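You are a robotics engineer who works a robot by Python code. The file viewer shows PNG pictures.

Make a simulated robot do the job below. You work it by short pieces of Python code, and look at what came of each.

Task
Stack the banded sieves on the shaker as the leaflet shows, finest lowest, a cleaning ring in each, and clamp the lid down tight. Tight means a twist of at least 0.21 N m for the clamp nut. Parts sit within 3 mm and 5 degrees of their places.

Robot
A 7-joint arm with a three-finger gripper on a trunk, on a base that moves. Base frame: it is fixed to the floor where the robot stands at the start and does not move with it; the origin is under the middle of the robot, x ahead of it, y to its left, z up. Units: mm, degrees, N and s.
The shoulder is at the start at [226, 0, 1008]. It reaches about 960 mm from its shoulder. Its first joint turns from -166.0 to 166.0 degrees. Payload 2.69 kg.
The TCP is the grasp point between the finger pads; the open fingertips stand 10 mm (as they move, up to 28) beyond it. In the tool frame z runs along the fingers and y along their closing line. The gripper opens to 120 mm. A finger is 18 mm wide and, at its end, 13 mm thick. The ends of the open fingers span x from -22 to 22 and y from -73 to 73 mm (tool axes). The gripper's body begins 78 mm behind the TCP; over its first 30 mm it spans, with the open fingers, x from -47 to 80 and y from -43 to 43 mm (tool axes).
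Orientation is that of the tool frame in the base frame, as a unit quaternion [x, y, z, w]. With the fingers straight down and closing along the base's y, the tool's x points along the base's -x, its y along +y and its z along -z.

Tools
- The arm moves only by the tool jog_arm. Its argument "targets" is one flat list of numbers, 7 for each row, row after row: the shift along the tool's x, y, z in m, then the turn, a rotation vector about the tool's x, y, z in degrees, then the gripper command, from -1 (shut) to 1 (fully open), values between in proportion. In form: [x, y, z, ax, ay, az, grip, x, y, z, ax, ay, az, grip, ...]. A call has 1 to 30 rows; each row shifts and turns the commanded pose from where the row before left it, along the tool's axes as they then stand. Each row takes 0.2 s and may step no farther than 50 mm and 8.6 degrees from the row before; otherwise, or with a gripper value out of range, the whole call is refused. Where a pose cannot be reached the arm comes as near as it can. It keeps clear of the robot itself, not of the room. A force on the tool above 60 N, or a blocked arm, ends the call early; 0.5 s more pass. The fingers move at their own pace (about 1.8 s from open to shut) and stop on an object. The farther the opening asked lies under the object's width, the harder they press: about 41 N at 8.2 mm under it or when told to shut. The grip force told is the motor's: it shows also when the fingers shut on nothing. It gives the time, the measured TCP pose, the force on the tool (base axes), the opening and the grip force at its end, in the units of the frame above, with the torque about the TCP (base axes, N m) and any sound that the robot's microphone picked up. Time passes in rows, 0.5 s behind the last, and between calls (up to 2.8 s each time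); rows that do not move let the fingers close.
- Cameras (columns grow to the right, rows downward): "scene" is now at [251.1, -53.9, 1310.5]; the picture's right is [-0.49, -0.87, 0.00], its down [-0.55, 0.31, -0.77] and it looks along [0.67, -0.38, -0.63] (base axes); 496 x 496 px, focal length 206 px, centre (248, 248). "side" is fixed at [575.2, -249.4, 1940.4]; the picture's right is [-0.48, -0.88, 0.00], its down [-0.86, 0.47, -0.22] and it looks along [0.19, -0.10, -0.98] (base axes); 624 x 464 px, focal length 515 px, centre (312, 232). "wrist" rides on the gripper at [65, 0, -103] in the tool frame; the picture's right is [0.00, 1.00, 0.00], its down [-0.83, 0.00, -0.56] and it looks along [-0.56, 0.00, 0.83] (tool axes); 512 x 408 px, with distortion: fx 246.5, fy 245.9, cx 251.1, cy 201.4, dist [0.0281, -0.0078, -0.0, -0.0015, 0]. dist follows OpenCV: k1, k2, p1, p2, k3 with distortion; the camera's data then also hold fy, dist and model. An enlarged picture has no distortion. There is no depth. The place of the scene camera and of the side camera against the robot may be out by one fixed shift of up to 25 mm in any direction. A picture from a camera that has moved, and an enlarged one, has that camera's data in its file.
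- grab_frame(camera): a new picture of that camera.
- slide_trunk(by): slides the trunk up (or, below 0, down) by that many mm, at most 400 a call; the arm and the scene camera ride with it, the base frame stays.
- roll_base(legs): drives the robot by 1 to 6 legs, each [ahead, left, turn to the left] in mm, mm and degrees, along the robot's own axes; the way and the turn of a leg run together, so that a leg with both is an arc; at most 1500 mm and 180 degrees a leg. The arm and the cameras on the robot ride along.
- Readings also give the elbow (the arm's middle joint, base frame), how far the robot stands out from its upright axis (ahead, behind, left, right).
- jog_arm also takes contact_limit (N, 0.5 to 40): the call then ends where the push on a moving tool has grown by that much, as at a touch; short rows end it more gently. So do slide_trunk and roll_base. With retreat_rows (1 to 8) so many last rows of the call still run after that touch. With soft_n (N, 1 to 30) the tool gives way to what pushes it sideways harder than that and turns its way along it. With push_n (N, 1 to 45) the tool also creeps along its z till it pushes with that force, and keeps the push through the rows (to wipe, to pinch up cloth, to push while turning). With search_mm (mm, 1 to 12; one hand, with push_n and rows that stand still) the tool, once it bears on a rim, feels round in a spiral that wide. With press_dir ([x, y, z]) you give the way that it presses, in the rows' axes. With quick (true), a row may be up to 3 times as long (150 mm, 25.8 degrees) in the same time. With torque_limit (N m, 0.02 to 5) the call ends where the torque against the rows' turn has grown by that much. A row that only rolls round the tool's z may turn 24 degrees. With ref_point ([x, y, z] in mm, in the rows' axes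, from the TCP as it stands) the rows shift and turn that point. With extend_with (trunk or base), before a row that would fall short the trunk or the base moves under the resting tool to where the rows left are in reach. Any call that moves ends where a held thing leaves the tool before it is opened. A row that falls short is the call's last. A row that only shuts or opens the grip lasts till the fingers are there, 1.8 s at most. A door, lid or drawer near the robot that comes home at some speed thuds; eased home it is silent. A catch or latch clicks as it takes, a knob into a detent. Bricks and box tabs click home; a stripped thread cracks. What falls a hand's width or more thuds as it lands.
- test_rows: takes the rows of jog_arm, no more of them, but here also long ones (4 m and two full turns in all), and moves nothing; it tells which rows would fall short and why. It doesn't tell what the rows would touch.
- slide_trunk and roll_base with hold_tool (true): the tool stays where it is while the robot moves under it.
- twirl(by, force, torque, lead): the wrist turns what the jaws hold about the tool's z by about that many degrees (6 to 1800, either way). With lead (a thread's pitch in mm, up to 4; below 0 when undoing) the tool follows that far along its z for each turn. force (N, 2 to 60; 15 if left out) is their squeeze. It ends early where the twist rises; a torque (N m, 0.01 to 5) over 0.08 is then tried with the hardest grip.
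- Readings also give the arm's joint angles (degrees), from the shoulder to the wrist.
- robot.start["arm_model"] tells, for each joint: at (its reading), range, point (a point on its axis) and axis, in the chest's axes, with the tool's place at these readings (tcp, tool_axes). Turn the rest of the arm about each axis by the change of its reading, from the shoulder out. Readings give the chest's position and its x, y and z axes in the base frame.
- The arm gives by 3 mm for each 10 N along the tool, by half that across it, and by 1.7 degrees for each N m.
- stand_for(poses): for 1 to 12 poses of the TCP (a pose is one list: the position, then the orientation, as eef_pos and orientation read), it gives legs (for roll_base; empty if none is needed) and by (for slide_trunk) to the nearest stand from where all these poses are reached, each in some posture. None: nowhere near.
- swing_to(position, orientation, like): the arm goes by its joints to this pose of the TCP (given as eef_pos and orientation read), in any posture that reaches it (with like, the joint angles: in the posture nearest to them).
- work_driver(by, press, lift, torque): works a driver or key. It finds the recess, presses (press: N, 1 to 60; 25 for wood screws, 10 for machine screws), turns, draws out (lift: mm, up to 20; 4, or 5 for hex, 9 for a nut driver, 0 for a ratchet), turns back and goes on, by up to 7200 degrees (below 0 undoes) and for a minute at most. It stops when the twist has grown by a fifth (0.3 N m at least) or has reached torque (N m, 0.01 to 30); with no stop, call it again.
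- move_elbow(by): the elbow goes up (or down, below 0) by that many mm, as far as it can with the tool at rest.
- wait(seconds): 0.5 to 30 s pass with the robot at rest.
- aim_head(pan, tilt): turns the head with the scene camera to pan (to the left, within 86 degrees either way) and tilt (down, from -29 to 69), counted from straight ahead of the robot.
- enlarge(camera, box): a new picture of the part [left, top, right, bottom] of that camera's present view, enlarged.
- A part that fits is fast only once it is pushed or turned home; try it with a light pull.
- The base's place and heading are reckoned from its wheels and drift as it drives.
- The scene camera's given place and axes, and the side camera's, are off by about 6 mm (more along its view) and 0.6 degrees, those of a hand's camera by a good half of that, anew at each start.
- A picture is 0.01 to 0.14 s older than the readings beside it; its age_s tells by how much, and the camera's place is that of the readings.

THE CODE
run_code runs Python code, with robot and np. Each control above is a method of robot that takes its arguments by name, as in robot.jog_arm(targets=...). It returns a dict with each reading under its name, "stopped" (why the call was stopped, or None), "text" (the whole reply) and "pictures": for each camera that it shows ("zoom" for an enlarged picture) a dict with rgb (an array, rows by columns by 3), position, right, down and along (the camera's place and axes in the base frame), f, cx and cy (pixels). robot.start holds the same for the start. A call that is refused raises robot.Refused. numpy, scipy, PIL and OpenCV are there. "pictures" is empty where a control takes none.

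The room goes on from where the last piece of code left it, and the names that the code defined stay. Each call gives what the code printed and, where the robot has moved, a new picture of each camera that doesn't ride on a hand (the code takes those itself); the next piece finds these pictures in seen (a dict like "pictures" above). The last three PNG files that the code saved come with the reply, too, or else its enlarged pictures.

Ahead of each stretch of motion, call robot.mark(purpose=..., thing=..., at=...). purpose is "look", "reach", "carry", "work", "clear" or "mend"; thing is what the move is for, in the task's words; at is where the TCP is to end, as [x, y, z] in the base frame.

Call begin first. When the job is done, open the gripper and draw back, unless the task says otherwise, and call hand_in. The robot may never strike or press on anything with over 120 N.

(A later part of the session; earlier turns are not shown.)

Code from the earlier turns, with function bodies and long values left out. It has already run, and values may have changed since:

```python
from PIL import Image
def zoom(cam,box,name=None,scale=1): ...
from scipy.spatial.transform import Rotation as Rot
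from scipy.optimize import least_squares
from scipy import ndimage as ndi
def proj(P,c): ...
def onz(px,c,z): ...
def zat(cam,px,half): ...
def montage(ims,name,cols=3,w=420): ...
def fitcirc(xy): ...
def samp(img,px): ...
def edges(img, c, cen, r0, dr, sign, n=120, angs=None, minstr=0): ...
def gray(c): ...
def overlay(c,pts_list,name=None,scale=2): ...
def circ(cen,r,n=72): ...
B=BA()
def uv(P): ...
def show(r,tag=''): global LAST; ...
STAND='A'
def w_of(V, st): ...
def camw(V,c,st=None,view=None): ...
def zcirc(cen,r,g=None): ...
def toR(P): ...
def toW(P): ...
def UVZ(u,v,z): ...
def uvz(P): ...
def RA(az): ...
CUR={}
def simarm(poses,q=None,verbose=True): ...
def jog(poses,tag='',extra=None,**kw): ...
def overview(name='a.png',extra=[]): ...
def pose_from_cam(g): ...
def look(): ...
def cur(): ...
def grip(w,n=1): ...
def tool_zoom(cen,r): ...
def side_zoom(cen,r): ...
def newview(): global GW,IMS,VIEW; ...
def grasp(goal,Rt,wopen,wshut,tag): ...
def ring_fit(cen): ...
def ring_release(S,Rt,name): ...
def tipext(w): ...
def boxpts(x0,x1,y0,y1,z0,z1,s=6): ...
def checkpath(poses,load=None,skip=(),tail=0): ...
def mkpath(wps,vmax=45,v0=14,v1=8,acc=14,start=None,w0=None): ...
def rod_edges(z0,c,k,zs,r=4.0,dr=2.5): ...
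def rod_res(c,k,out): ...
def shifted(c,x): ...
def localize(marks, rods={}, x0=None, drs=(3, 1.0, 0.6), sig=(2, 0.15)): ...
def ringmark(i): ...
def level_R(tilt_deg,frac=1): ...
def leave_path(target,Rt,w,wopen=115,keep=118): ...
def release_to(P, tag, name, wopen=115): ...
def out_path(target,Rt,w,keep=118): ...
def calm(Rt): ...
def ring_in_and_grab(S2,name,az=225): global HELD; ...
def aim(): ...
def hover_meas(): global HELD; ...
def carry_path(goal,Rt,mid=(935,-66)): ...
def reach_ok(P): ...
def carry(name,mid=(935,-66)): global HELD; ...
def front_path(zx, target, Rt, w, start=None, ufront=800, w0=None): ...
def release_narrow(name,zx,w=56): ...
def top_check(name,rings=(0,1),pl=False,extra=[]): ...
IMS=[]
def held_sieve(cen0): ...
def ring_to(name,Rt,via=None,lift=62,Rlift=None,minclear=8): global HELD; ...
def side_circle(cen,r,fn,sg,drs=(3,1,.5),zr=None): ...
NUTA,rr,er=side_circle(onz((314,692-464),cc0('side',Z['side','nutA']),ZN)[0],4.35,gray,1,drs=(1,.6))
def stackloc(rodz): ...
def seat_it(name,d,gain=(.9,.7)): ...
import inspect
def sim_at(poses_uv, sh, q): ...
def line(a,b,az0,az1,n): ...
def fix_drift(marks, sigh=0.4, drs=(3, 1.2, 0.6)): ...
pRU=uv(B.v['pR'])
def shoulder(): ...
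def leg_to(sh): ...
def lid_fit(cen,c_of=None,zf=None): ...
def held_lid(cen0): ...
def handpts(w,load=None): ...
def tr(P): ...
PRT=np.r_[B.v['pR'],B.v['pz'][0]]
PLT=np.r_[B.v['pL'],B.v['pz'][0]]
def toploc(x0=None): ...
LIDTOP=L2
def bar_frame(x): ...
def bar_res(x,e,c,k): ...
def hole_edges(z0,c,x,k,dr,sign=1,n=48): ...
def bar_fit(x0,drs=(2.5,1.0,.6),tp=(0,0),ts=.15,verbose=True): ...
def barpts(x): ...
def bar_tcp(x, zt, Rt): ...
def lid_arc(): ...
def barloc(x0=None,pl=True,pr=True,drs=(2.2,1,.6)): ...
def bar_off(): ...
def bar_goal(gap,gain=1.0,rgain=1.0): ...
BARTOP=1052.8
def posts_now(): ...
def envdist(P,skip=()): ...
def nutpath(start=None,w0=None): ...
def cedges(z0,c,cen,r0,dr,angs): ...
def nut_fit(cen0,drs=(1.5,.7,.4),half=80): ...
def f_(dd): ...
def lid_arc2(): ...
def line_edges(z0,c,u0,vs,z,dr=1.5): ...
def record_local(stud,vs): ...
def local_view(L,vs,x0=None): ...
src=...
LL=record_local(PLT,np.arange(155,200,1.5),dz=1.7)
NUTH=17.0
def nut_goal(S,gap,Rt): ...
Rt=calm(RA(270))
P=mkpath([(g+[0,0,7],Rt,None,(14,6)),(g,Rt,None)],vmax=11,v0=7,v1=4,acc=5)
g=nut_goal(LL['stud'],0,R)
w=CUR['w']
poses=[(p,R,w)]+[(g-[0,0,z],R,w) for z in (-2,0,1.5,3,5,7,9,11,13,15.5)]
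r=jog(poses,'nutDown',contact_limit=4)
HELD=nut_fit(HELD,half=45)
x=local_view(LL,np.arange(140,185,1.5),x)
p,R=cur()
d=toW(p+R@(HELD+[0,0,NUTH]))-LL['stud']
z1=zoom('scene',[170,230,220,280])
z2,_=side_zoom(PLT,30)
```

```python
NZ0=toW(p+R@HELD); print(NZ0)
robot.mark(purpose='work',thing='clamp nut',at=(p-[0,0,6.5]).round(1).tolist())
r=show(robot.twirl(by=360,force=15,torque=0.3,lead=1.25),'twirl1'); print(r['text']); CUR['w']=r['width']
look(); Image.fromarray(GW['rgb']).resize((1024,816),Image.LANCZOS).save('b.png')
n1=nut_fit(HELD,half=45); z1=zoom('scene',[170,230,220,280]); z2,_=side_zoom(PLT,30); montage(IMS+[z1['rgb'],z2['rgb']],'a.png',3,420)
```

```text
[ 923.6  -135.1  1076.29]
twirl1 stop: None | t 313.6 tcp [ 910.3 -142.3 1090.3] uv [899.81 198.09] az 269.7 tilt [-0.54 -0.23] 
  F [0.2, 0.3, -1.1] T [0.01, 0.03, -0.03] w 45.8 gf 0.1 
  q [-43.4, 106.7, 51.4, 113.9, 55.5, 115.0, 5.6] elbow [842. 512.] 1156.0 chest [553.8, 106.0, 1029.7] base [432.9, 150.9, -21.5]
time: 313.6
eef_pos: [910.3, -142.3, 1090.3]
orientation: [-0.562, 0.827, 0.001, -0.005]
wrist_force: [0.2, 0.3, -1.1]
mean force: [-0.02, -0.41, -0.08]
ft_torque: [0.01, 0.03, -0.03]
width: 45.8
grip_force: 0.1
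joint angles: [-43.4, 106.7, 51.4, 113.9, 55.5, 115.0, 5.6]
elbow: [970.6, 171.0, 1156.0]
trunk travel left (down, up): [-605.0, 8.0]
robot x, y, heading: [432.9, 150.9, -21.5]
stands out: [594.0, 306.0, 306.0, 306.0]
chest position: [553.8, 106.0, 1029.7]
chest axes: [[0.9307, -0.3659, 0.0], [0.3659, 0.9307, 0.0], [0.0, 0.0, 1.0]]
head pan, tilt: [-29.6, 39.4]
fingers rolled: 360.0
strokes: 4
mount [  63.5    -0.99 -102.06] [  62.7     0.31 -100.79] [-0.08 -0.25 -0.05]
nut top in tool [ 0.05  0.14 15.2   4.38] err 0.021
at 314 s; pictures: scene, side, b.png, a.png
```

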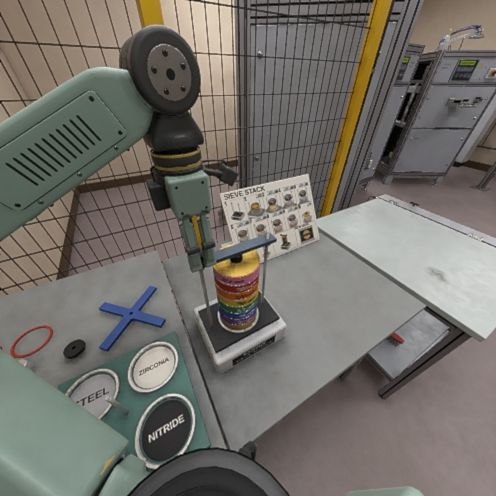

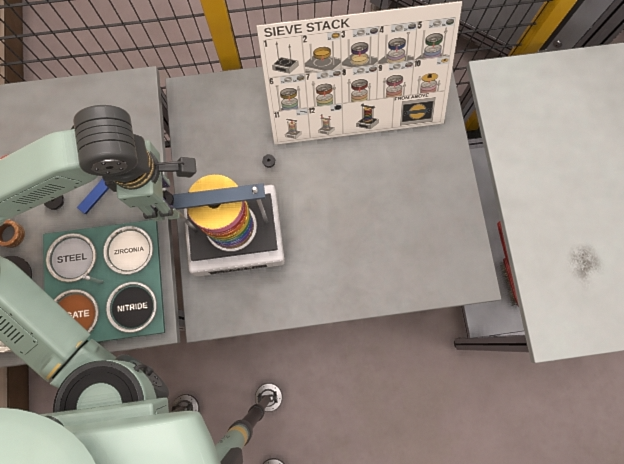

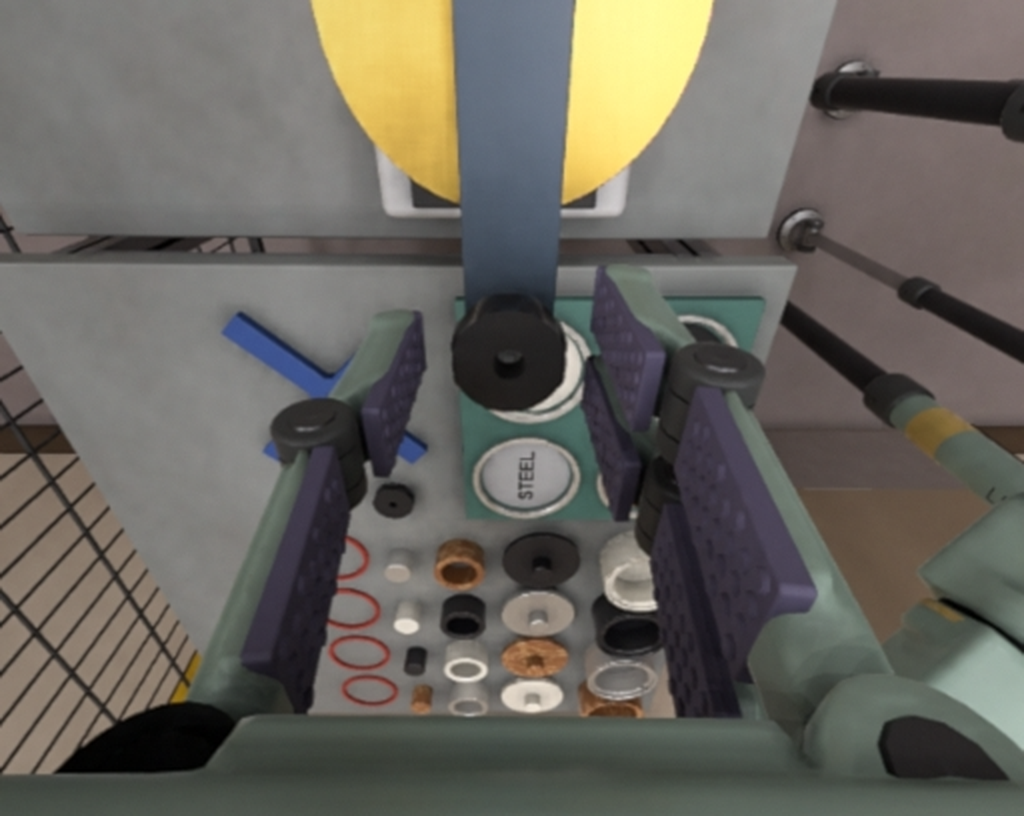

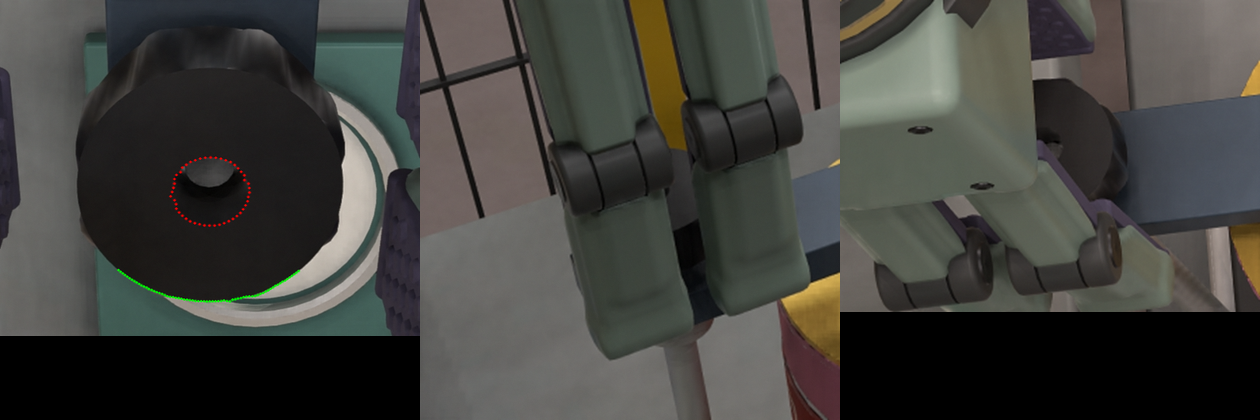

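```python
def tip_depth(n1,d0):
    z0,ct=tool_zoom(n1,6); best=None; img=gray(z0); a=np.pi+np.radians(np.linspace(-50,50,25)); ds=np.arange(max(d0-4,0.2),d0+3,.03); prof=[]
    for dd in ds:
        prof.append(np.mean(samp(img,proj(np.c_[n1[0]+3.0*np.cos(a),n1[1]+3.0*np.sin(a),np.full(len(a),n1[2]+dd)],ct))))
    g=ndi.gaussian_filter1d(np.array(prof),4,order=1); dd=ds[np.argmax(g)]
    IMS.append(overlay(z0,[proj(circ(n1+[0,0,dd],3.0,40),ct),proj(circ(n1,4.38,40),ct)],scale=1)); return dd
IMS.clear()
x=local_view(LL,np.arange(140,185,1.5),[-1,-.5,.3,0,0,0]); p,R=cur(); NZ1=toW(p+R@n1); print('nut top',NZ1,'moved',uvz(NZ1-NZ0),'tcp z',p[2],'stud tip below nut top',tip_depth(n1,8.5),'tilt',np.degrees(R[:2,2]))
montage(IMS,'a.png',2,600)
```

```text
local view error [-0.7  -0.43  0.71 -0.   -0.   -0.05] 88 [30, 30] 0.19
nut top [ 923.52 -135.25 1075.32] moved [-0.02 -0.17 -0.97] tcp z 1090.5191127691178 stud tip below nut top 6.600000000000017 tilt [-0.53 -0.38]
at 314 s; pictures: a.png
```

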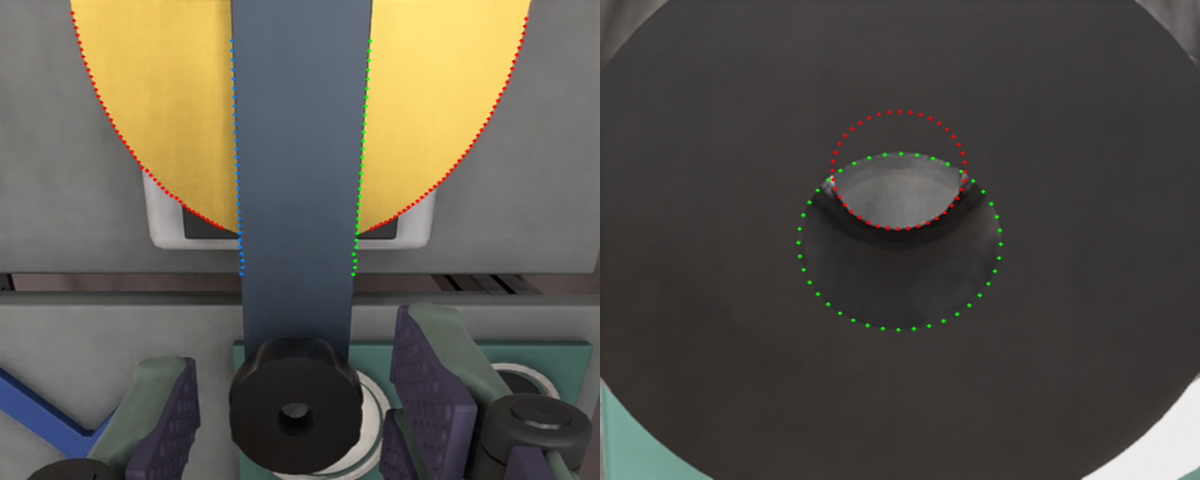

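```python
r=show(robot.twirl(by=720,force=15,torque=0.3,lead=1.2),'twirl2'); print(r['text'].split('head pan, tilt')[1]); CUR['w']=r['width']
look(); n1=nut_fit(n1,half=45); x=local_view(LL,np.arange(140,185,1.5),x); p,R=cur(); NZ1=toW(p+R@n1); print('nut top',NZ1,'moved',uvz(NZ1-NZ0),'tcp z',p[2],'stud tip below nut top',tip_depth(n1,4.5),'tilt',np.degrees(R[:2,2]))
z1=zoom('scene',[170,230,220,280]); montage(IMS+[z1['rgb']],'a.png',4,320)
```

```text
twirl2 stop: None | t 384.2 tcp [ 911.  -142.8 1085.8] uv [900.64 197.88] az 268.9 tilt [-0.48  0.09] 
  F [-0.7, 0.9, 0.6] T [-0.02, 0.01, 0.01] w 45.9 gf 0.1 
  q [-49.4, 114.2, 56.1, 114.5, 51.8, 107.0, 12.4] elbow [808. 525.] 1197.1 chest [553.3, 108.0, 1029.5] base [432.9, 150.9, -21.5]
: [-29.6, 39.4]
fingers rolled: 720.0
strokes: 6
mount [  63.47   -0.94 -102.01] [  64.23   -1.73 -102.03] [ 0.04 -0.14  0.01]
nut top in tool [-0.07  0.1  13.51  4.4 ] err 0.025
local view error [-1.17 -0.36  0.58 -0.   -0.    0.  ] 86 [30, 30] 0.17
nut top [ 923.56 -135.11 1072.46] moved [-0.02 -0.03 -3.84] tcp z 1085.964149566831 stud tip below nut top 4.190000000000003 tilt [-0.54  0.09]
at 384 s; pictures: scene, side, a.png
```

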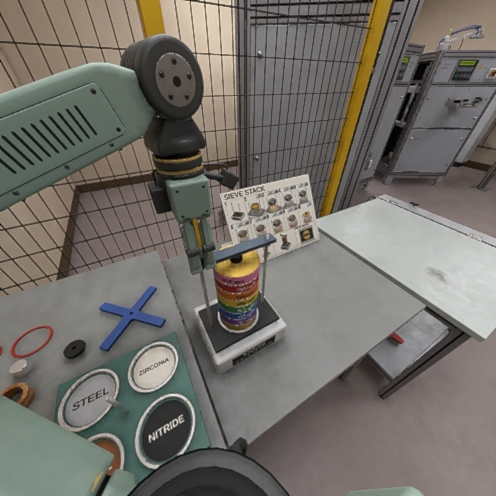

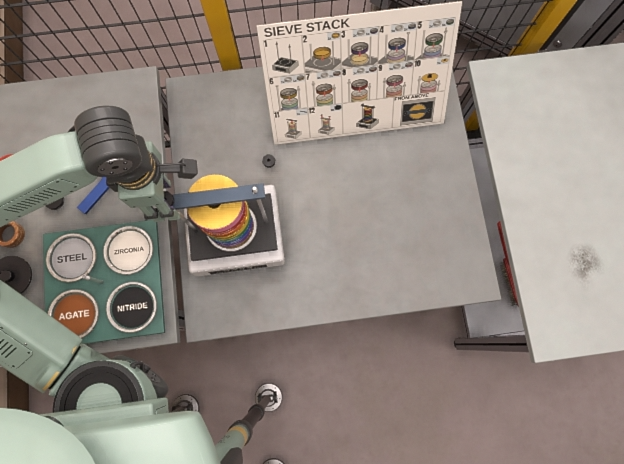

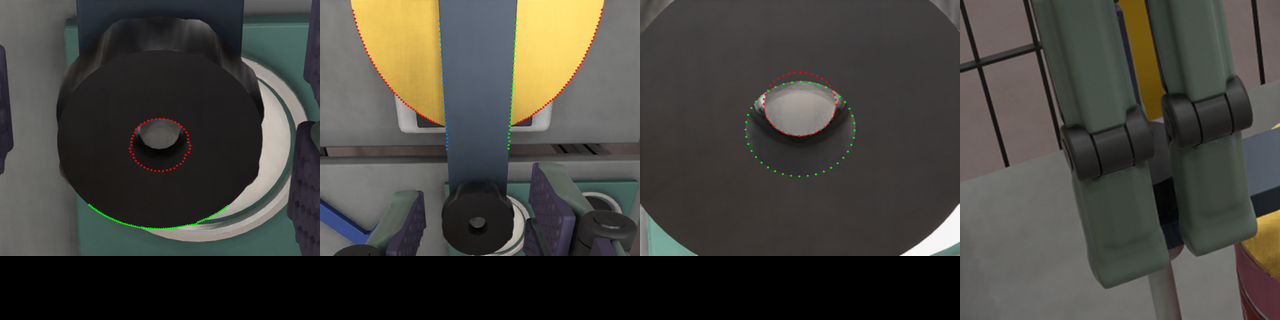

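```python
r=show(robot.twirl(by=1440,force=15,torque=0.3,lead=0.4),'twirl3'); print(r['text'].split('head pan, tilt')[1]); CUR['w']=r['width']
look(); Image.fromarray(GW['rgb']).resize((1024,816),Image.LANCZOS).save('b.png')
n1=nut_fit(n1,half=45); print('stud tip below nut top',tip_depth(n1,2.5))
z1=zoom('scene',[170,230,220,280]); montage(IMS+[z1['rgb']],'a.png',3,420)
```

```text
twirl3 stop: the twist at the wrist rose to the torque asked for | t 432.0 tcp [ 910.7 -141.7 1084. ] uv [899.96 198.79] az 303.6 tilt [-0.72 -0.16] 
  F [-1.4, 0.6, 0.1] T [0.0, -0.01, -0.01] w 45.1 gf 0.1 
  q [-54.2, 120.4, 58.6, 114.5, 48.0, 101.3, -17.4] elbow [779. 525.] 1226.4 chest [553.0, 106.6, 1025.9] base [432.9, 150.9, -21.5]
: [-29.6, 39.4]
fingers rolled: 372.0
strokes: 5
stopped: the twist at the wrist rose to the torque asked for
mount [  63.75   -0.92 -102.02] [  63.45   -1.62 -102.99] [ 0.11 -0.12  0.03]
nut top in tool [ 1.59 -0.39 11.4   4.18] err 0.041
stud tip below nut top 2.5100000000000002
at 432 s; pictures: scene, side, b.png, a.png
```

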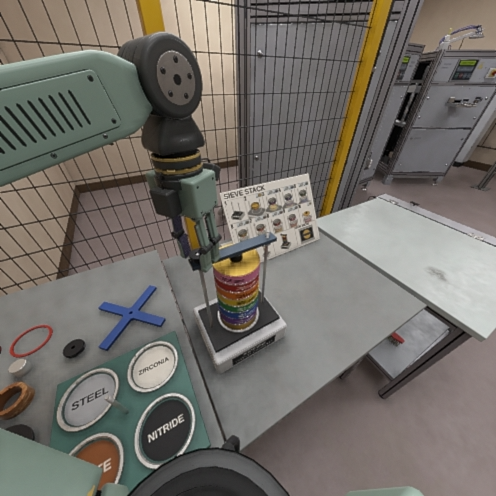

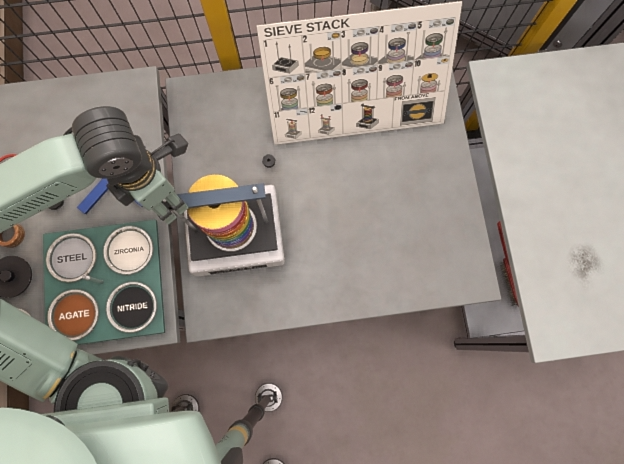

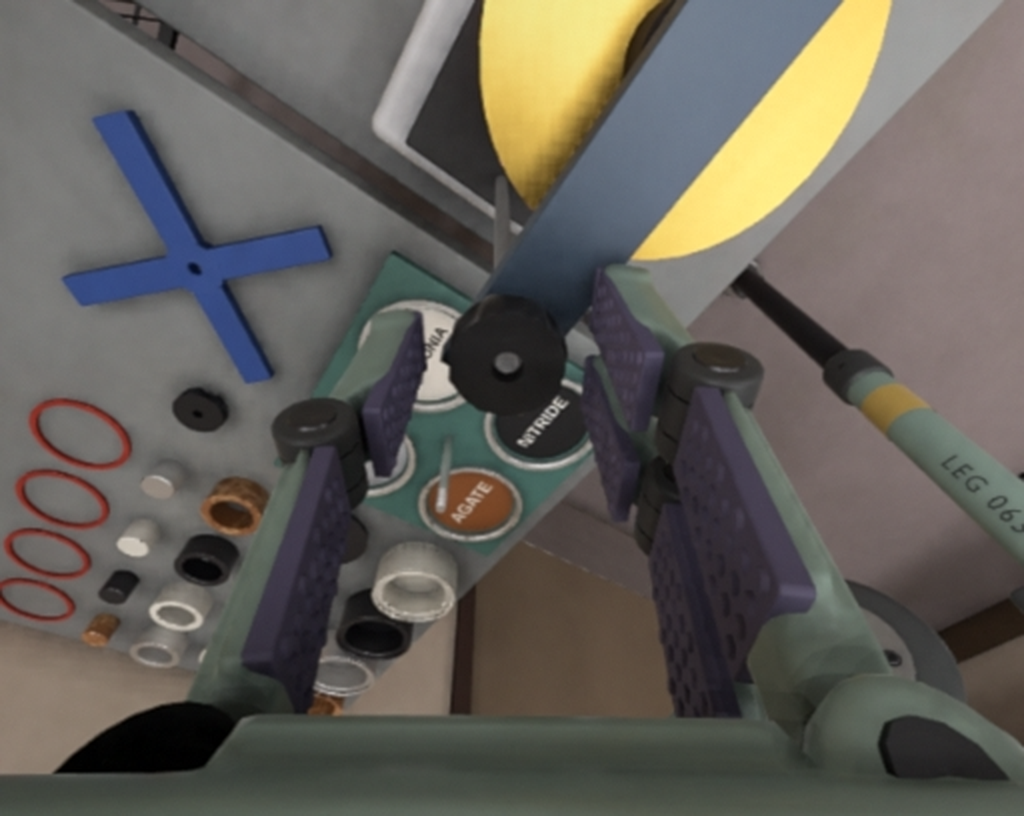

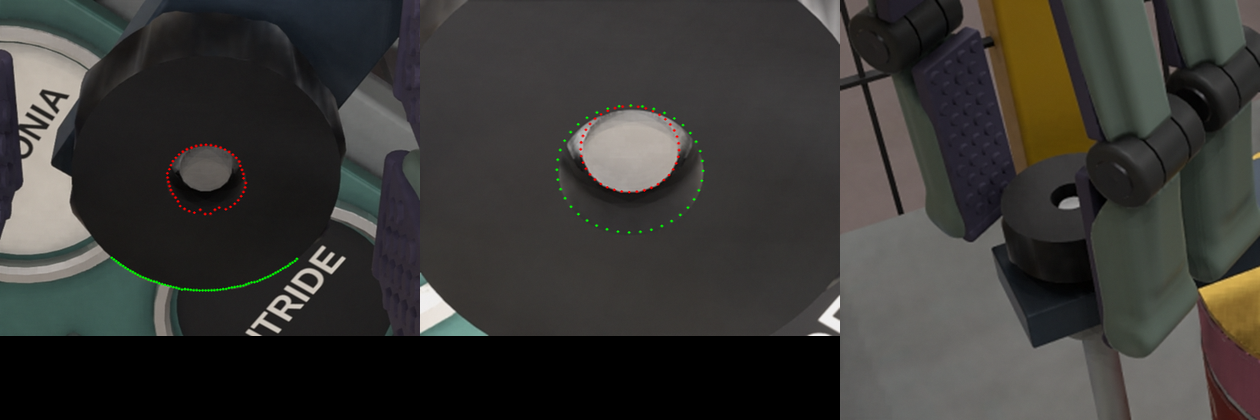

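```python
IMS.clear(); n2=nut_fit([.9,-.4,13],drs=(.6,.4,.3),half=60); print('tip',tip_depth(n2,2.8)); p,R=cur(); print(toW(p+R@n2),p[2])
z1=zoom('scene',[180,243,214,277]); im=z1['rgb'].astype(float); im=np.clip(255*(im/255)**.55,0,255).astype(np.uint8); Image.fromarray(im).resize((992,992),Image.LANCZOS).save('b.png')
z0,ct=tool_zoom(n2+[0,0,8],24); im=dict(z0); im['rgb']=np.clip(255*(z0['rgb']/255.)**.5,0,255).astype(np.uint8)
overlay(im,[proj(circ(n2,15,50),ct),proj(circ(n2+[0,0,16],15,50),ct)[np.r_[0:12,39:50]],proj(circ(n2+[0,0,18],15,50),ct)[np.r_[0:12,39:50]]],'a.png',2)
```

```text
nut top in tool [ 0.3  -0.38 13.17  4.38] err 0.028
tip 2.93
[ 924.57 -133.8  1070.46] 1083.6276526709592
at 432 s; pictures: b.png, a.png
```

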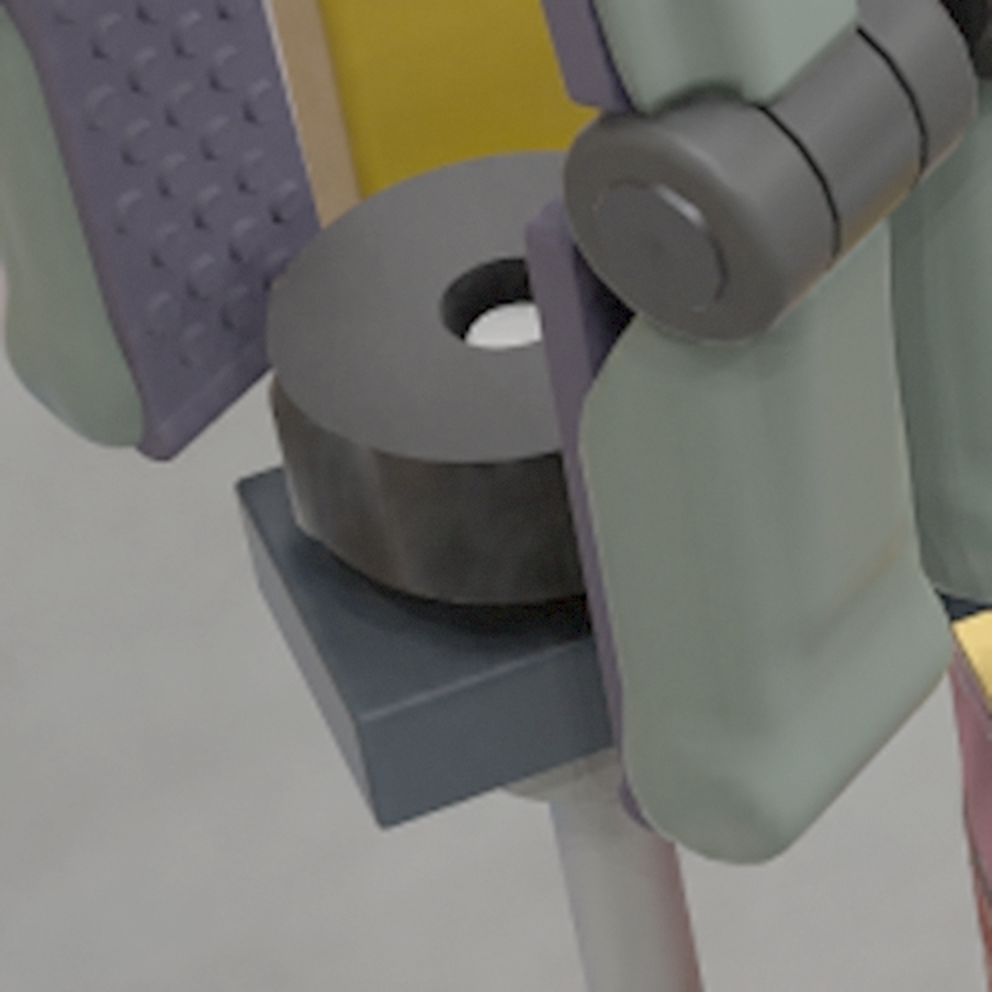

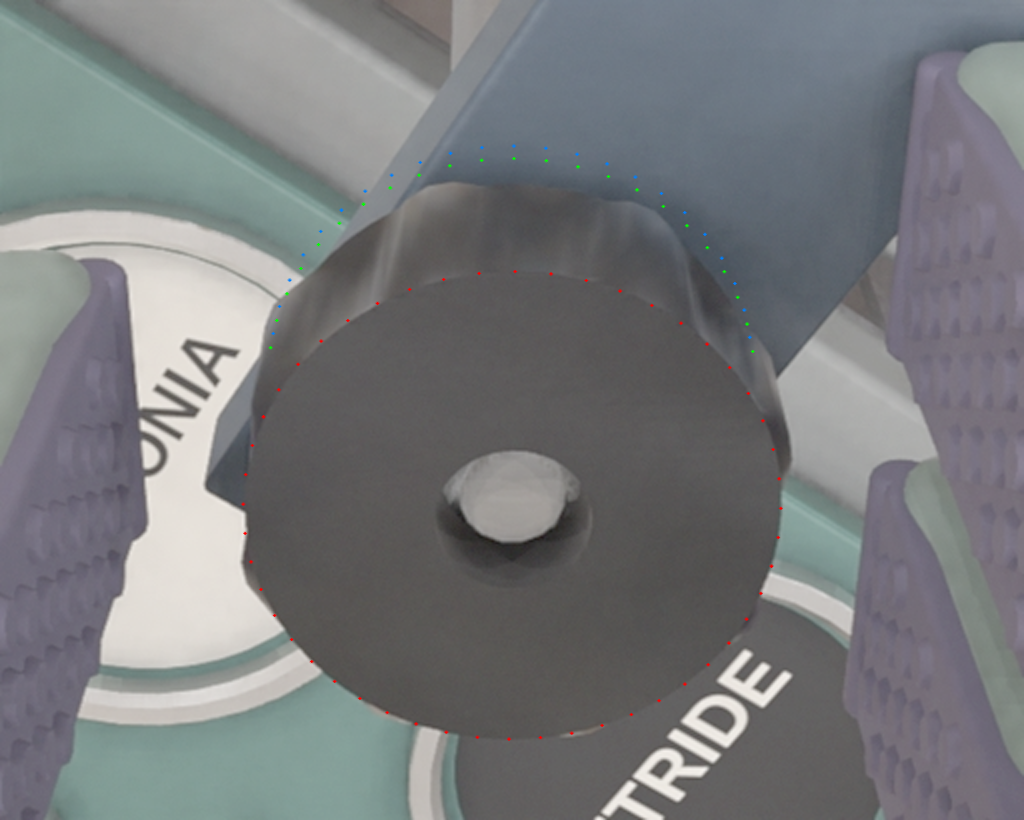

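```python
NUTS_ON=['pL']; p,R=cur(); tg=toR(NUTA+[0,0,44]); Rt=RA(315)
up=np.r_[p[:2],1116]
def pathA(start=None,w0=None): return mkpath([(toR(UVZ(1020,140,1112)),None,None,(40,70),38),(tg+[0,0,90],Rt,48,(130,45)),(tg,Rt,48)],v0=14,v1=7,vmax=44,acc=13,start=start,w0=w0)
P1=mkpath([(up,R,46)],v0=8,v1=14); P=pathA((up,R),46); P2=P+[(tg-[0,0,27],Rt,48)]
b,a=checkpath(P2); print(tr(P1+P2[1:])); o=simarm(P1+P2[1:],verbose=True)
```

```text
clear {'shaker': (32, 13), 'stack': (30, 5), 'leaflet': (33, 15), 'post': (17, 2), 'bar': (33, 2)} arm 38 rows 16
every row is in reach
[ 910.  211. 1084.] [-54. 120.  59. 114.  48. 101. -17.] [ 786.  538. 1223.] 188
[ 910.  211. 1092.] [-54. 121.  58. 113.  47. 102. -17.] [ 785.  536. 1226.] 189
[ 910.  211. 1106.] [-54. 122.  57. 111.  47. 104. -16.] [ 784.  533. 1231.] 190
[ 910.  211. 1116.] [-54. 122.  56. 110.  46. 105. -16.] [ 783.  530. 1235.] 191
[ 923.  203. 1116.] [-50. 121.  58. 108.  48. 106. -18.] [ 801.  521. 1227.] 185
[ 945.  188. 1115.] [-46. 122.  61. 104.  50. 106. -17.] [ 813.  504. 1230.] 184
[ 978.  167. 1114.] [-40. 123.  67.  97.  52. 105. -15.] [ 831.  477. 1233.] 183
[1009.  144. 1104.] [-34. 123.  72.  91.  55. 104. -15.] [ 849.  451. 1231.] 180
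[1027.  125. 1077.] [-30. 122.  76.  90.  57. 102. -16.] [ 864.  435. 1221.] 173
[1038.  106. 1041.] [-27. 119.  80.  91.  60.  98. -18.] [ 877.  424. 1208.] 148
[1047.   89. 1004.] [-25. 117.  84.  91.  62.  95. -20.] [ 890.  412. 1193.] 123
[1056.   72.  967.] [-22. 115.  88.  91.  65.  92. -23.] [ 902.  399. 1178.] 100
[1064.   56.  929.] [-19. 112.  92.  90.  68.  89. -25.] [ 913.  385. 1160.] 79
[1070.   44.  894.] [-16. 110.  95.  89.  70.  86. -26.] [ 922.  374. 1144.] 63
[1075.   36.  864.] [-15. 107.  97.  88.  72.  84. -26.] [ 928.  366. 1128.] 52
[1076.   34.  839.] [-14. 105.  99.  88.  74.  82. -27.] [ 932.  363. 1116.] 46
[1076.   34.  820.] [-14. 104. 100.  89.  76.  80. -27.] [ 934.  363. 1107.] 43
[1076.   34.  806.] [-14. 103. 101.  89.  77.  79. -27.] [ 936.  363. 1100.] 41
[1076.   34.  798.] [-14. 102. 102.  89.  77.  79. -28.] [ 937.  362. 1096.] 40
[1076.   34.  771.] [-13. 100. 104.  89.  79.  77. -28.] [ 939.  360. 1083.] 38
at 432 s; pictures: scene, side
```

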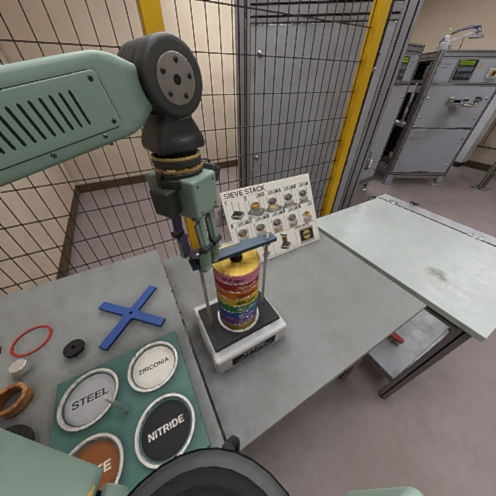

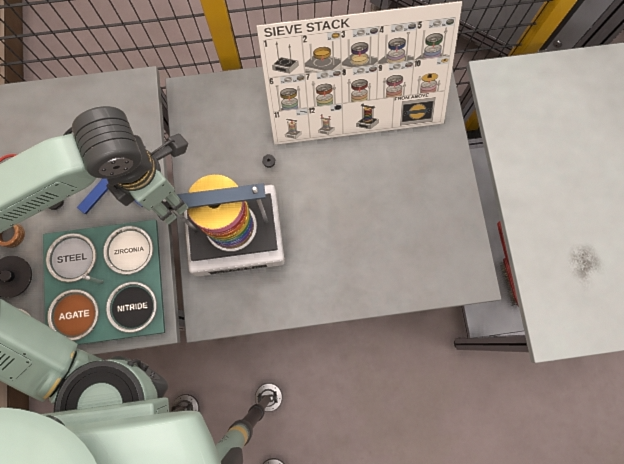

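```python
robot.mark(purpose='clear',thing='clamp nut',at=up.round(1).tolist())
r=jog(P1,'upNutB'); look()
z1=zoom('scene',[180,240,220,280]); im=np.clip(255*(z1['rgb']/255.)**.55,0,255).astype(np.uint8); Image.fromarray(im).resize((800,800),Image.LANCZOS).save('c.png')
P=pathA(); b,a=checkpath(P); assert reach_ok(P) and a>33 and b['post'][0]>=13
robot.mark(purpose='reach',thing='clamp nut',at=toR(NUTA+[0,0,17.5]).round(1).tolist())
r=jog(P,'toNutA',extra=grip(48)); look()
p,R=cur(); n0=R.T@(toR(NUTA)-p); print(n0); z0,ct=tool_zoom(n0,22); im=dict(z0); im['rgb']=np.clip(255*(z0['rgb']/255.)**.6,0,255).astype(np.uint8)
z2=zoom('side',[130,110,300,236])
montage([overlay(im,[proj(circ(n0,4.35,16),ct),proj(circ(n0,15,40),ct)],scale=1),GW['rgb']],'a.png',2,600); Image.fromarray(z2['rgb']).resize((1100,818),Image.LANCZOS).save('b.png')
```

```text
upNutB stop: None | t 433.0 tcp [ 911.9 -141.6 1115.7] uv [901.05 199.32] az 303.6 tilt [-0.72 -0.16] 
  F [-0.3, 1.0, 0.0] T [-0.05, 0.01, -0.01] w 45.1 gf 0.1 
  q [-51.5, 119.0, 55.5, 110.8, 48.1, 106.6, -19.0] elbow [791. 522.] 1221.8 chest [553.1, 106.8, 1031.8] base [432.9, 150.9, -21.5]
  err [ 0.6 -0.1 -0.3] [ 0.03 -0.13 -0.06] rows 3 armclear 187
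  >> joints allow a turn about the tool's z of: [190.0, -150.0]
mount [  64.62    1.23 -103.09] [  64.8     0.62 -103.37] [ 0.12 -0.09  0.06]
clear {'shaker': (32, 13), 'stack': (31, 5), 'post': (17, 1), 'bar': (33, 2)} arm 41 rows 15
toNutA stop: None | t 436.5 tcp [1000.4 -367.6  797.2] uv [1065.6    20.91] az 314.7 tilt [-0.22 -0.13] 
  F [1.1, 0.1, 0.6] T [0.0, -0.03, 0.0] w 48.7 gf 0.0 
  q [-14.4, 98.0, 98.3, 89.1, 81.6, 81.8, -28.3] elbow [932. 356.] 1077.4 chest [553.0, 106.6, 1033.5] base [432.9, 150.9, -21.5]
  err [-0.5 -0.5 -1.2] [-0.13  0.22 -0.13] rows 16 armclear 40
  >> joints allow a turn about the tool's z of: [200.0, -150.0]
mount [  63.94   -0.1  -103.07] [  64.24   -1.31 -102.71] [-0.05 -0.08 -0.06]
[-0.24 -0.66 43.53]
at 437 s; pictures: scene, side, c.png, a.png, b.png
```

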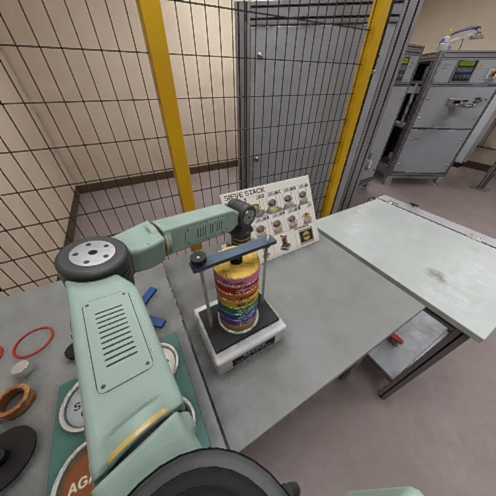

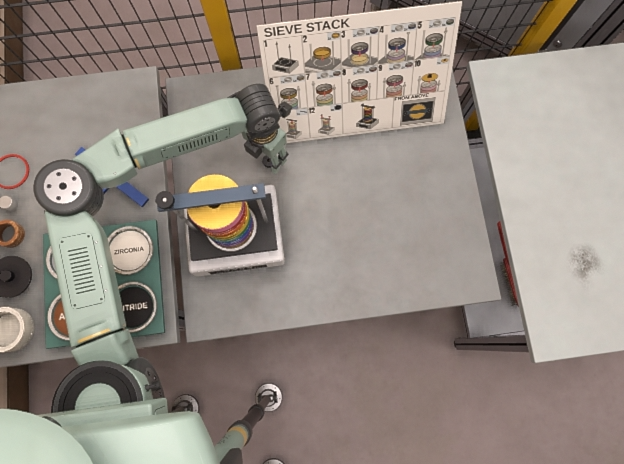

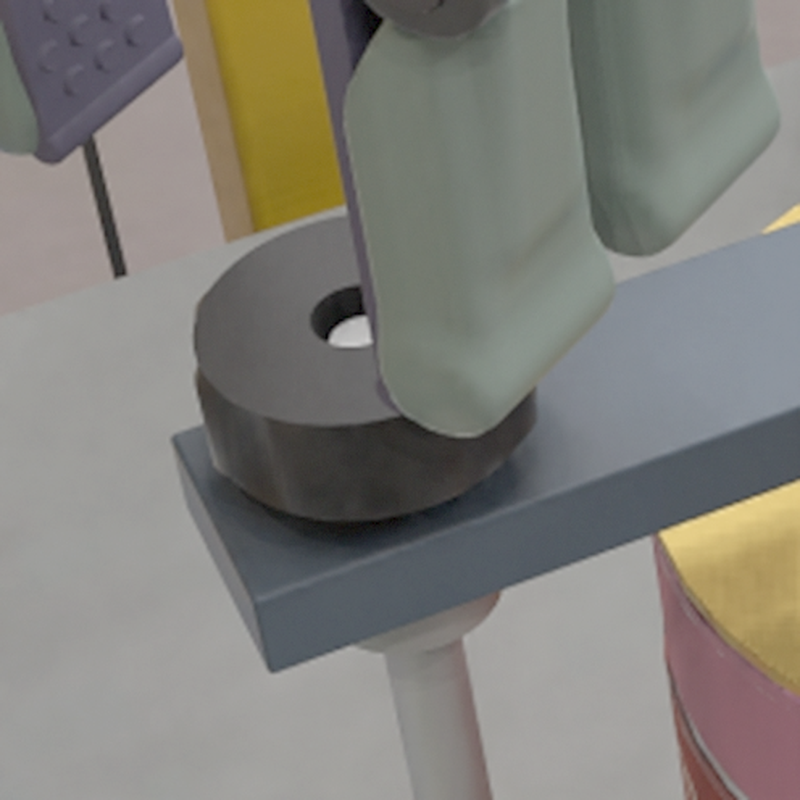

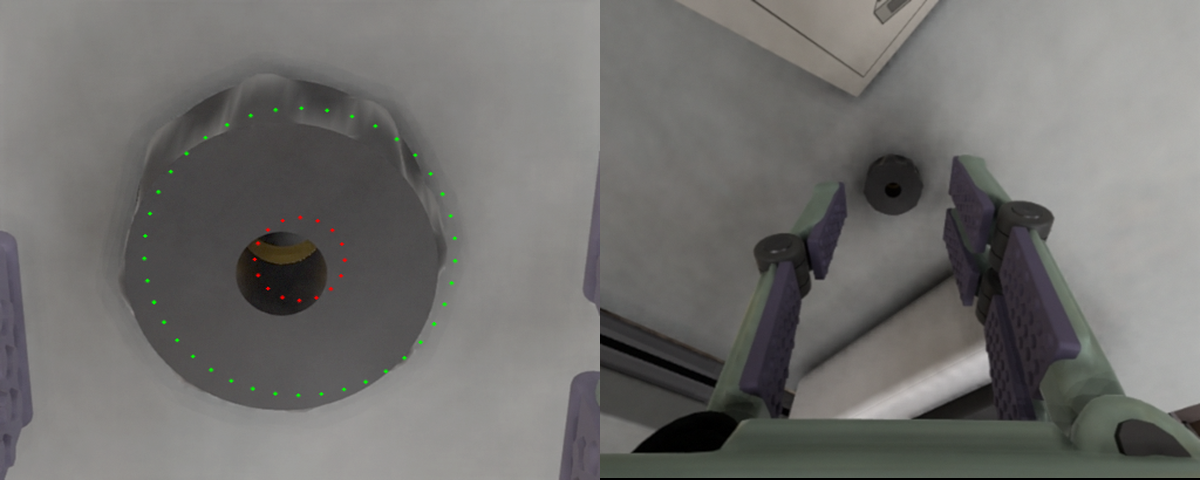

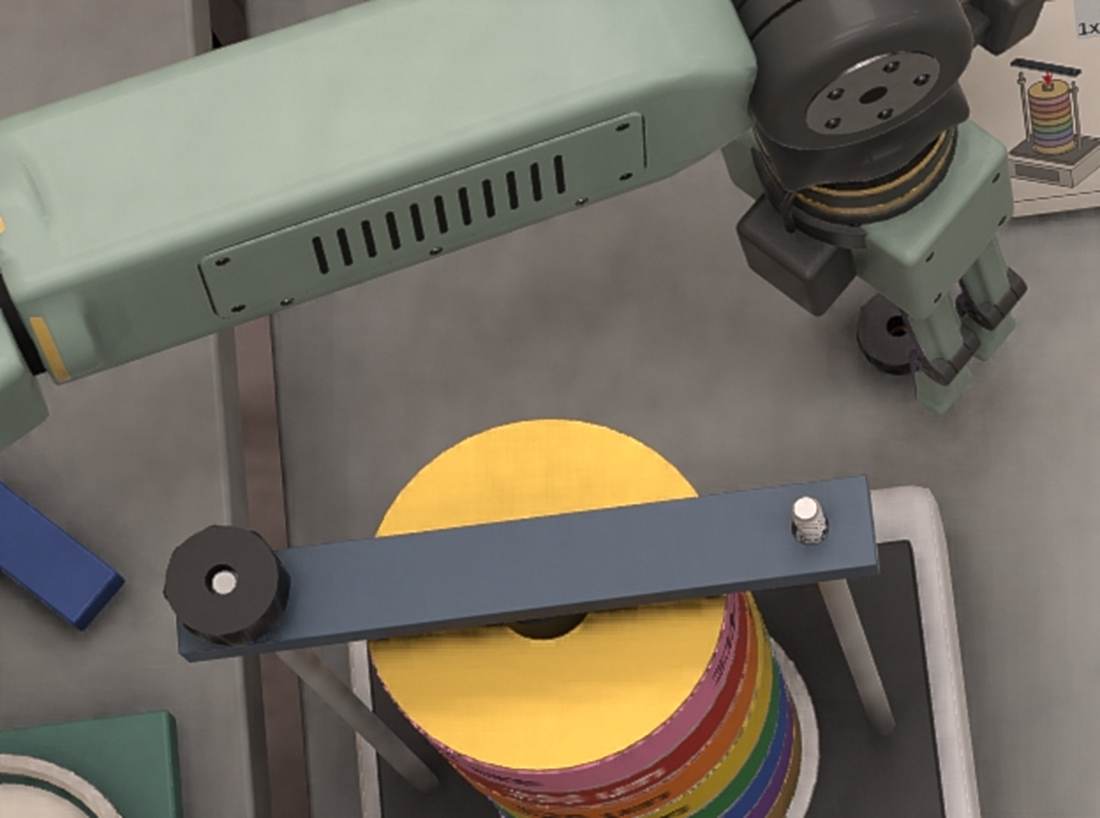

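```python
n1=nut_fit([-1.8,-2.4,43.5],drs=(.9,.5,.35)); p,R=cur(); print(toW(p+R@n1)-NUTA)
assert abs(n1[2]-43.5)<2 and np.hypot(n1[0]+1.8,n1[1]+2.4)<1
im0=list(IMS); Rt=RA(315); g=p+R@n1-Rt@np.array([0,0,18.8])
r=grasp(g,calm(Rt),46,25.5,'grabNutA'); assert 27<r['width']<34
HELD=nut_fit([0,0,18.5],half=45); montage(im0+IMS+[GW['rgb']],'a.png',3,420)
```

```text
nut top in tool [-0.91 -2.4  41.69  4.38] err 0.022
[1.34 1.32 1.84]
grabNutA stop: None | t 438.8 tcp [1002.5 -364.1  775. ] uv [1066.28   24.93] az 314.7 tilt [-0.22 -0.13] 
  F [0.1, 1.0, 0.0] T [0.0, -0.01, -0.01] w 30.7 gf 19.8 
  q [-14.5, 96.3, 100.0, 89.0, 83.2, 80.1, -28.3] elbow [931. 352.] 1066.9 chest [553.1, 106.6, 1033.4] base [432.9, 150.9, -21.5]
  err [ 0.2  1.7 -0. ] [-0.08  0.09 -0.03] rows 6 armclear 42
  >> mean force: [-0.01, -0.25, -0.02]
  >> joints allow a turn about the tool's z of: [200.0, -140.0]
mount [  65.64    0.74 -101.36] [  64.72   -0.17 -102.44] [-0.16 -0.05  0.02]
cam-tcp err [ 0.39 -0.03 -0.96]
nut top in tool [-0.09 -0.31 18.79  4.38] err 0.01
at 439 s; pictures: scene, side, a.png
```

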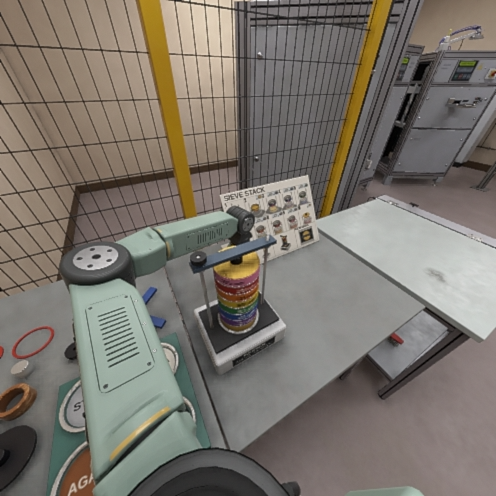

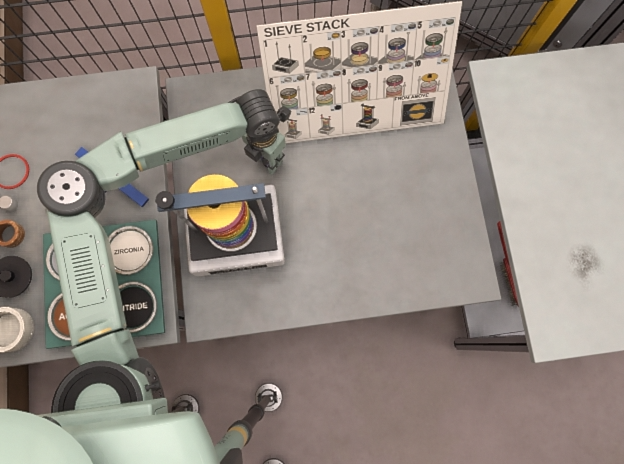

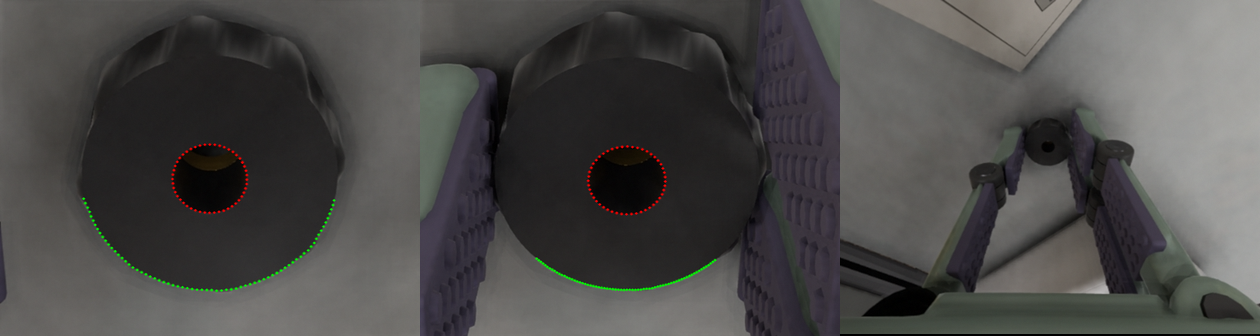

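```python
p,R=cur(); Rt=RA(225); hov=toR(UVZ(pRU[0]+14.5,pRU[1]+14.5,1118))
NP=np.vstack([circ([0,0,z],16,16) for z in (19,31,36)])
P=mkpath([(p+[0,0,80],None,None,50),(toR(UVZ(1015,58,1120)),None,None,(150,55),36),(hov,Rt,None)],v0=10,v1=6,vmax=44,acc=13)
b,a=checkpath(P,NP); o=simarm(P,verbose=False); print(o[-1]); assert reach_ok(P) and a>33 and min(v[0] for v in b.values())>=12
robot.mark(purpose='carry',thing='clamp nut',at=toR(PRT+[0,0,28]).round(1).tolist())
r=jog(P,'carryNutA',extra=grip(CUR['w'])); look(); HELD=nut_fit(HELD,half=45)
overview('b.png',extra=[circ(LIDTOP,51.5,60),circ(PLT,3,8),circ(PRT,3,8)])
```

```text
clear {'shaker': (38, 1), 'leaflet': (30, 0), 'post': (15, 14), 'bar': (29, 13)} arm 41 rows 15
(array([-21.14, 115.93,  61.69,  98.01,  58.11, 111.18,  45.36]), array([ 891.94,  396.32, 1205.85]), np.float64(148.70168523694656))
carryNutA stop: None | t 442.4 tcp [ 869.7 -279.3 1120.1] uv [911.75  55.7 ] az 224.7 tilt [0.07 0.25] 
  F [-0.4, 0.3, -0.3] T [0.01, -0.03, -0.04] w 30.7 gf 20.3 
  q [-20.9, 116.0, 61.6, 98.2, 57.9, 111.4, 45.1] elbow [883. 380.] 1207.6 chest [553.2, 106.5, 1033.4] base [432.9, 150.9, -21.5]
  err [-2.3  1.2  2.1] [ 0.25 -0.07 -0.11] rows 16 armclear 148
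  >> joints allow a turn about the tool's z of: [130.0, -220.0]
mount [  63.85    0.25 -101.18] [  63.06    0.71 -103.1 ] [ 0.09 -0.07 -0.05]
nut top in tool [-0.08 -0.32 18.73  4.39] err 0.017
at 442 s; pictures: scene, side, b.png
```

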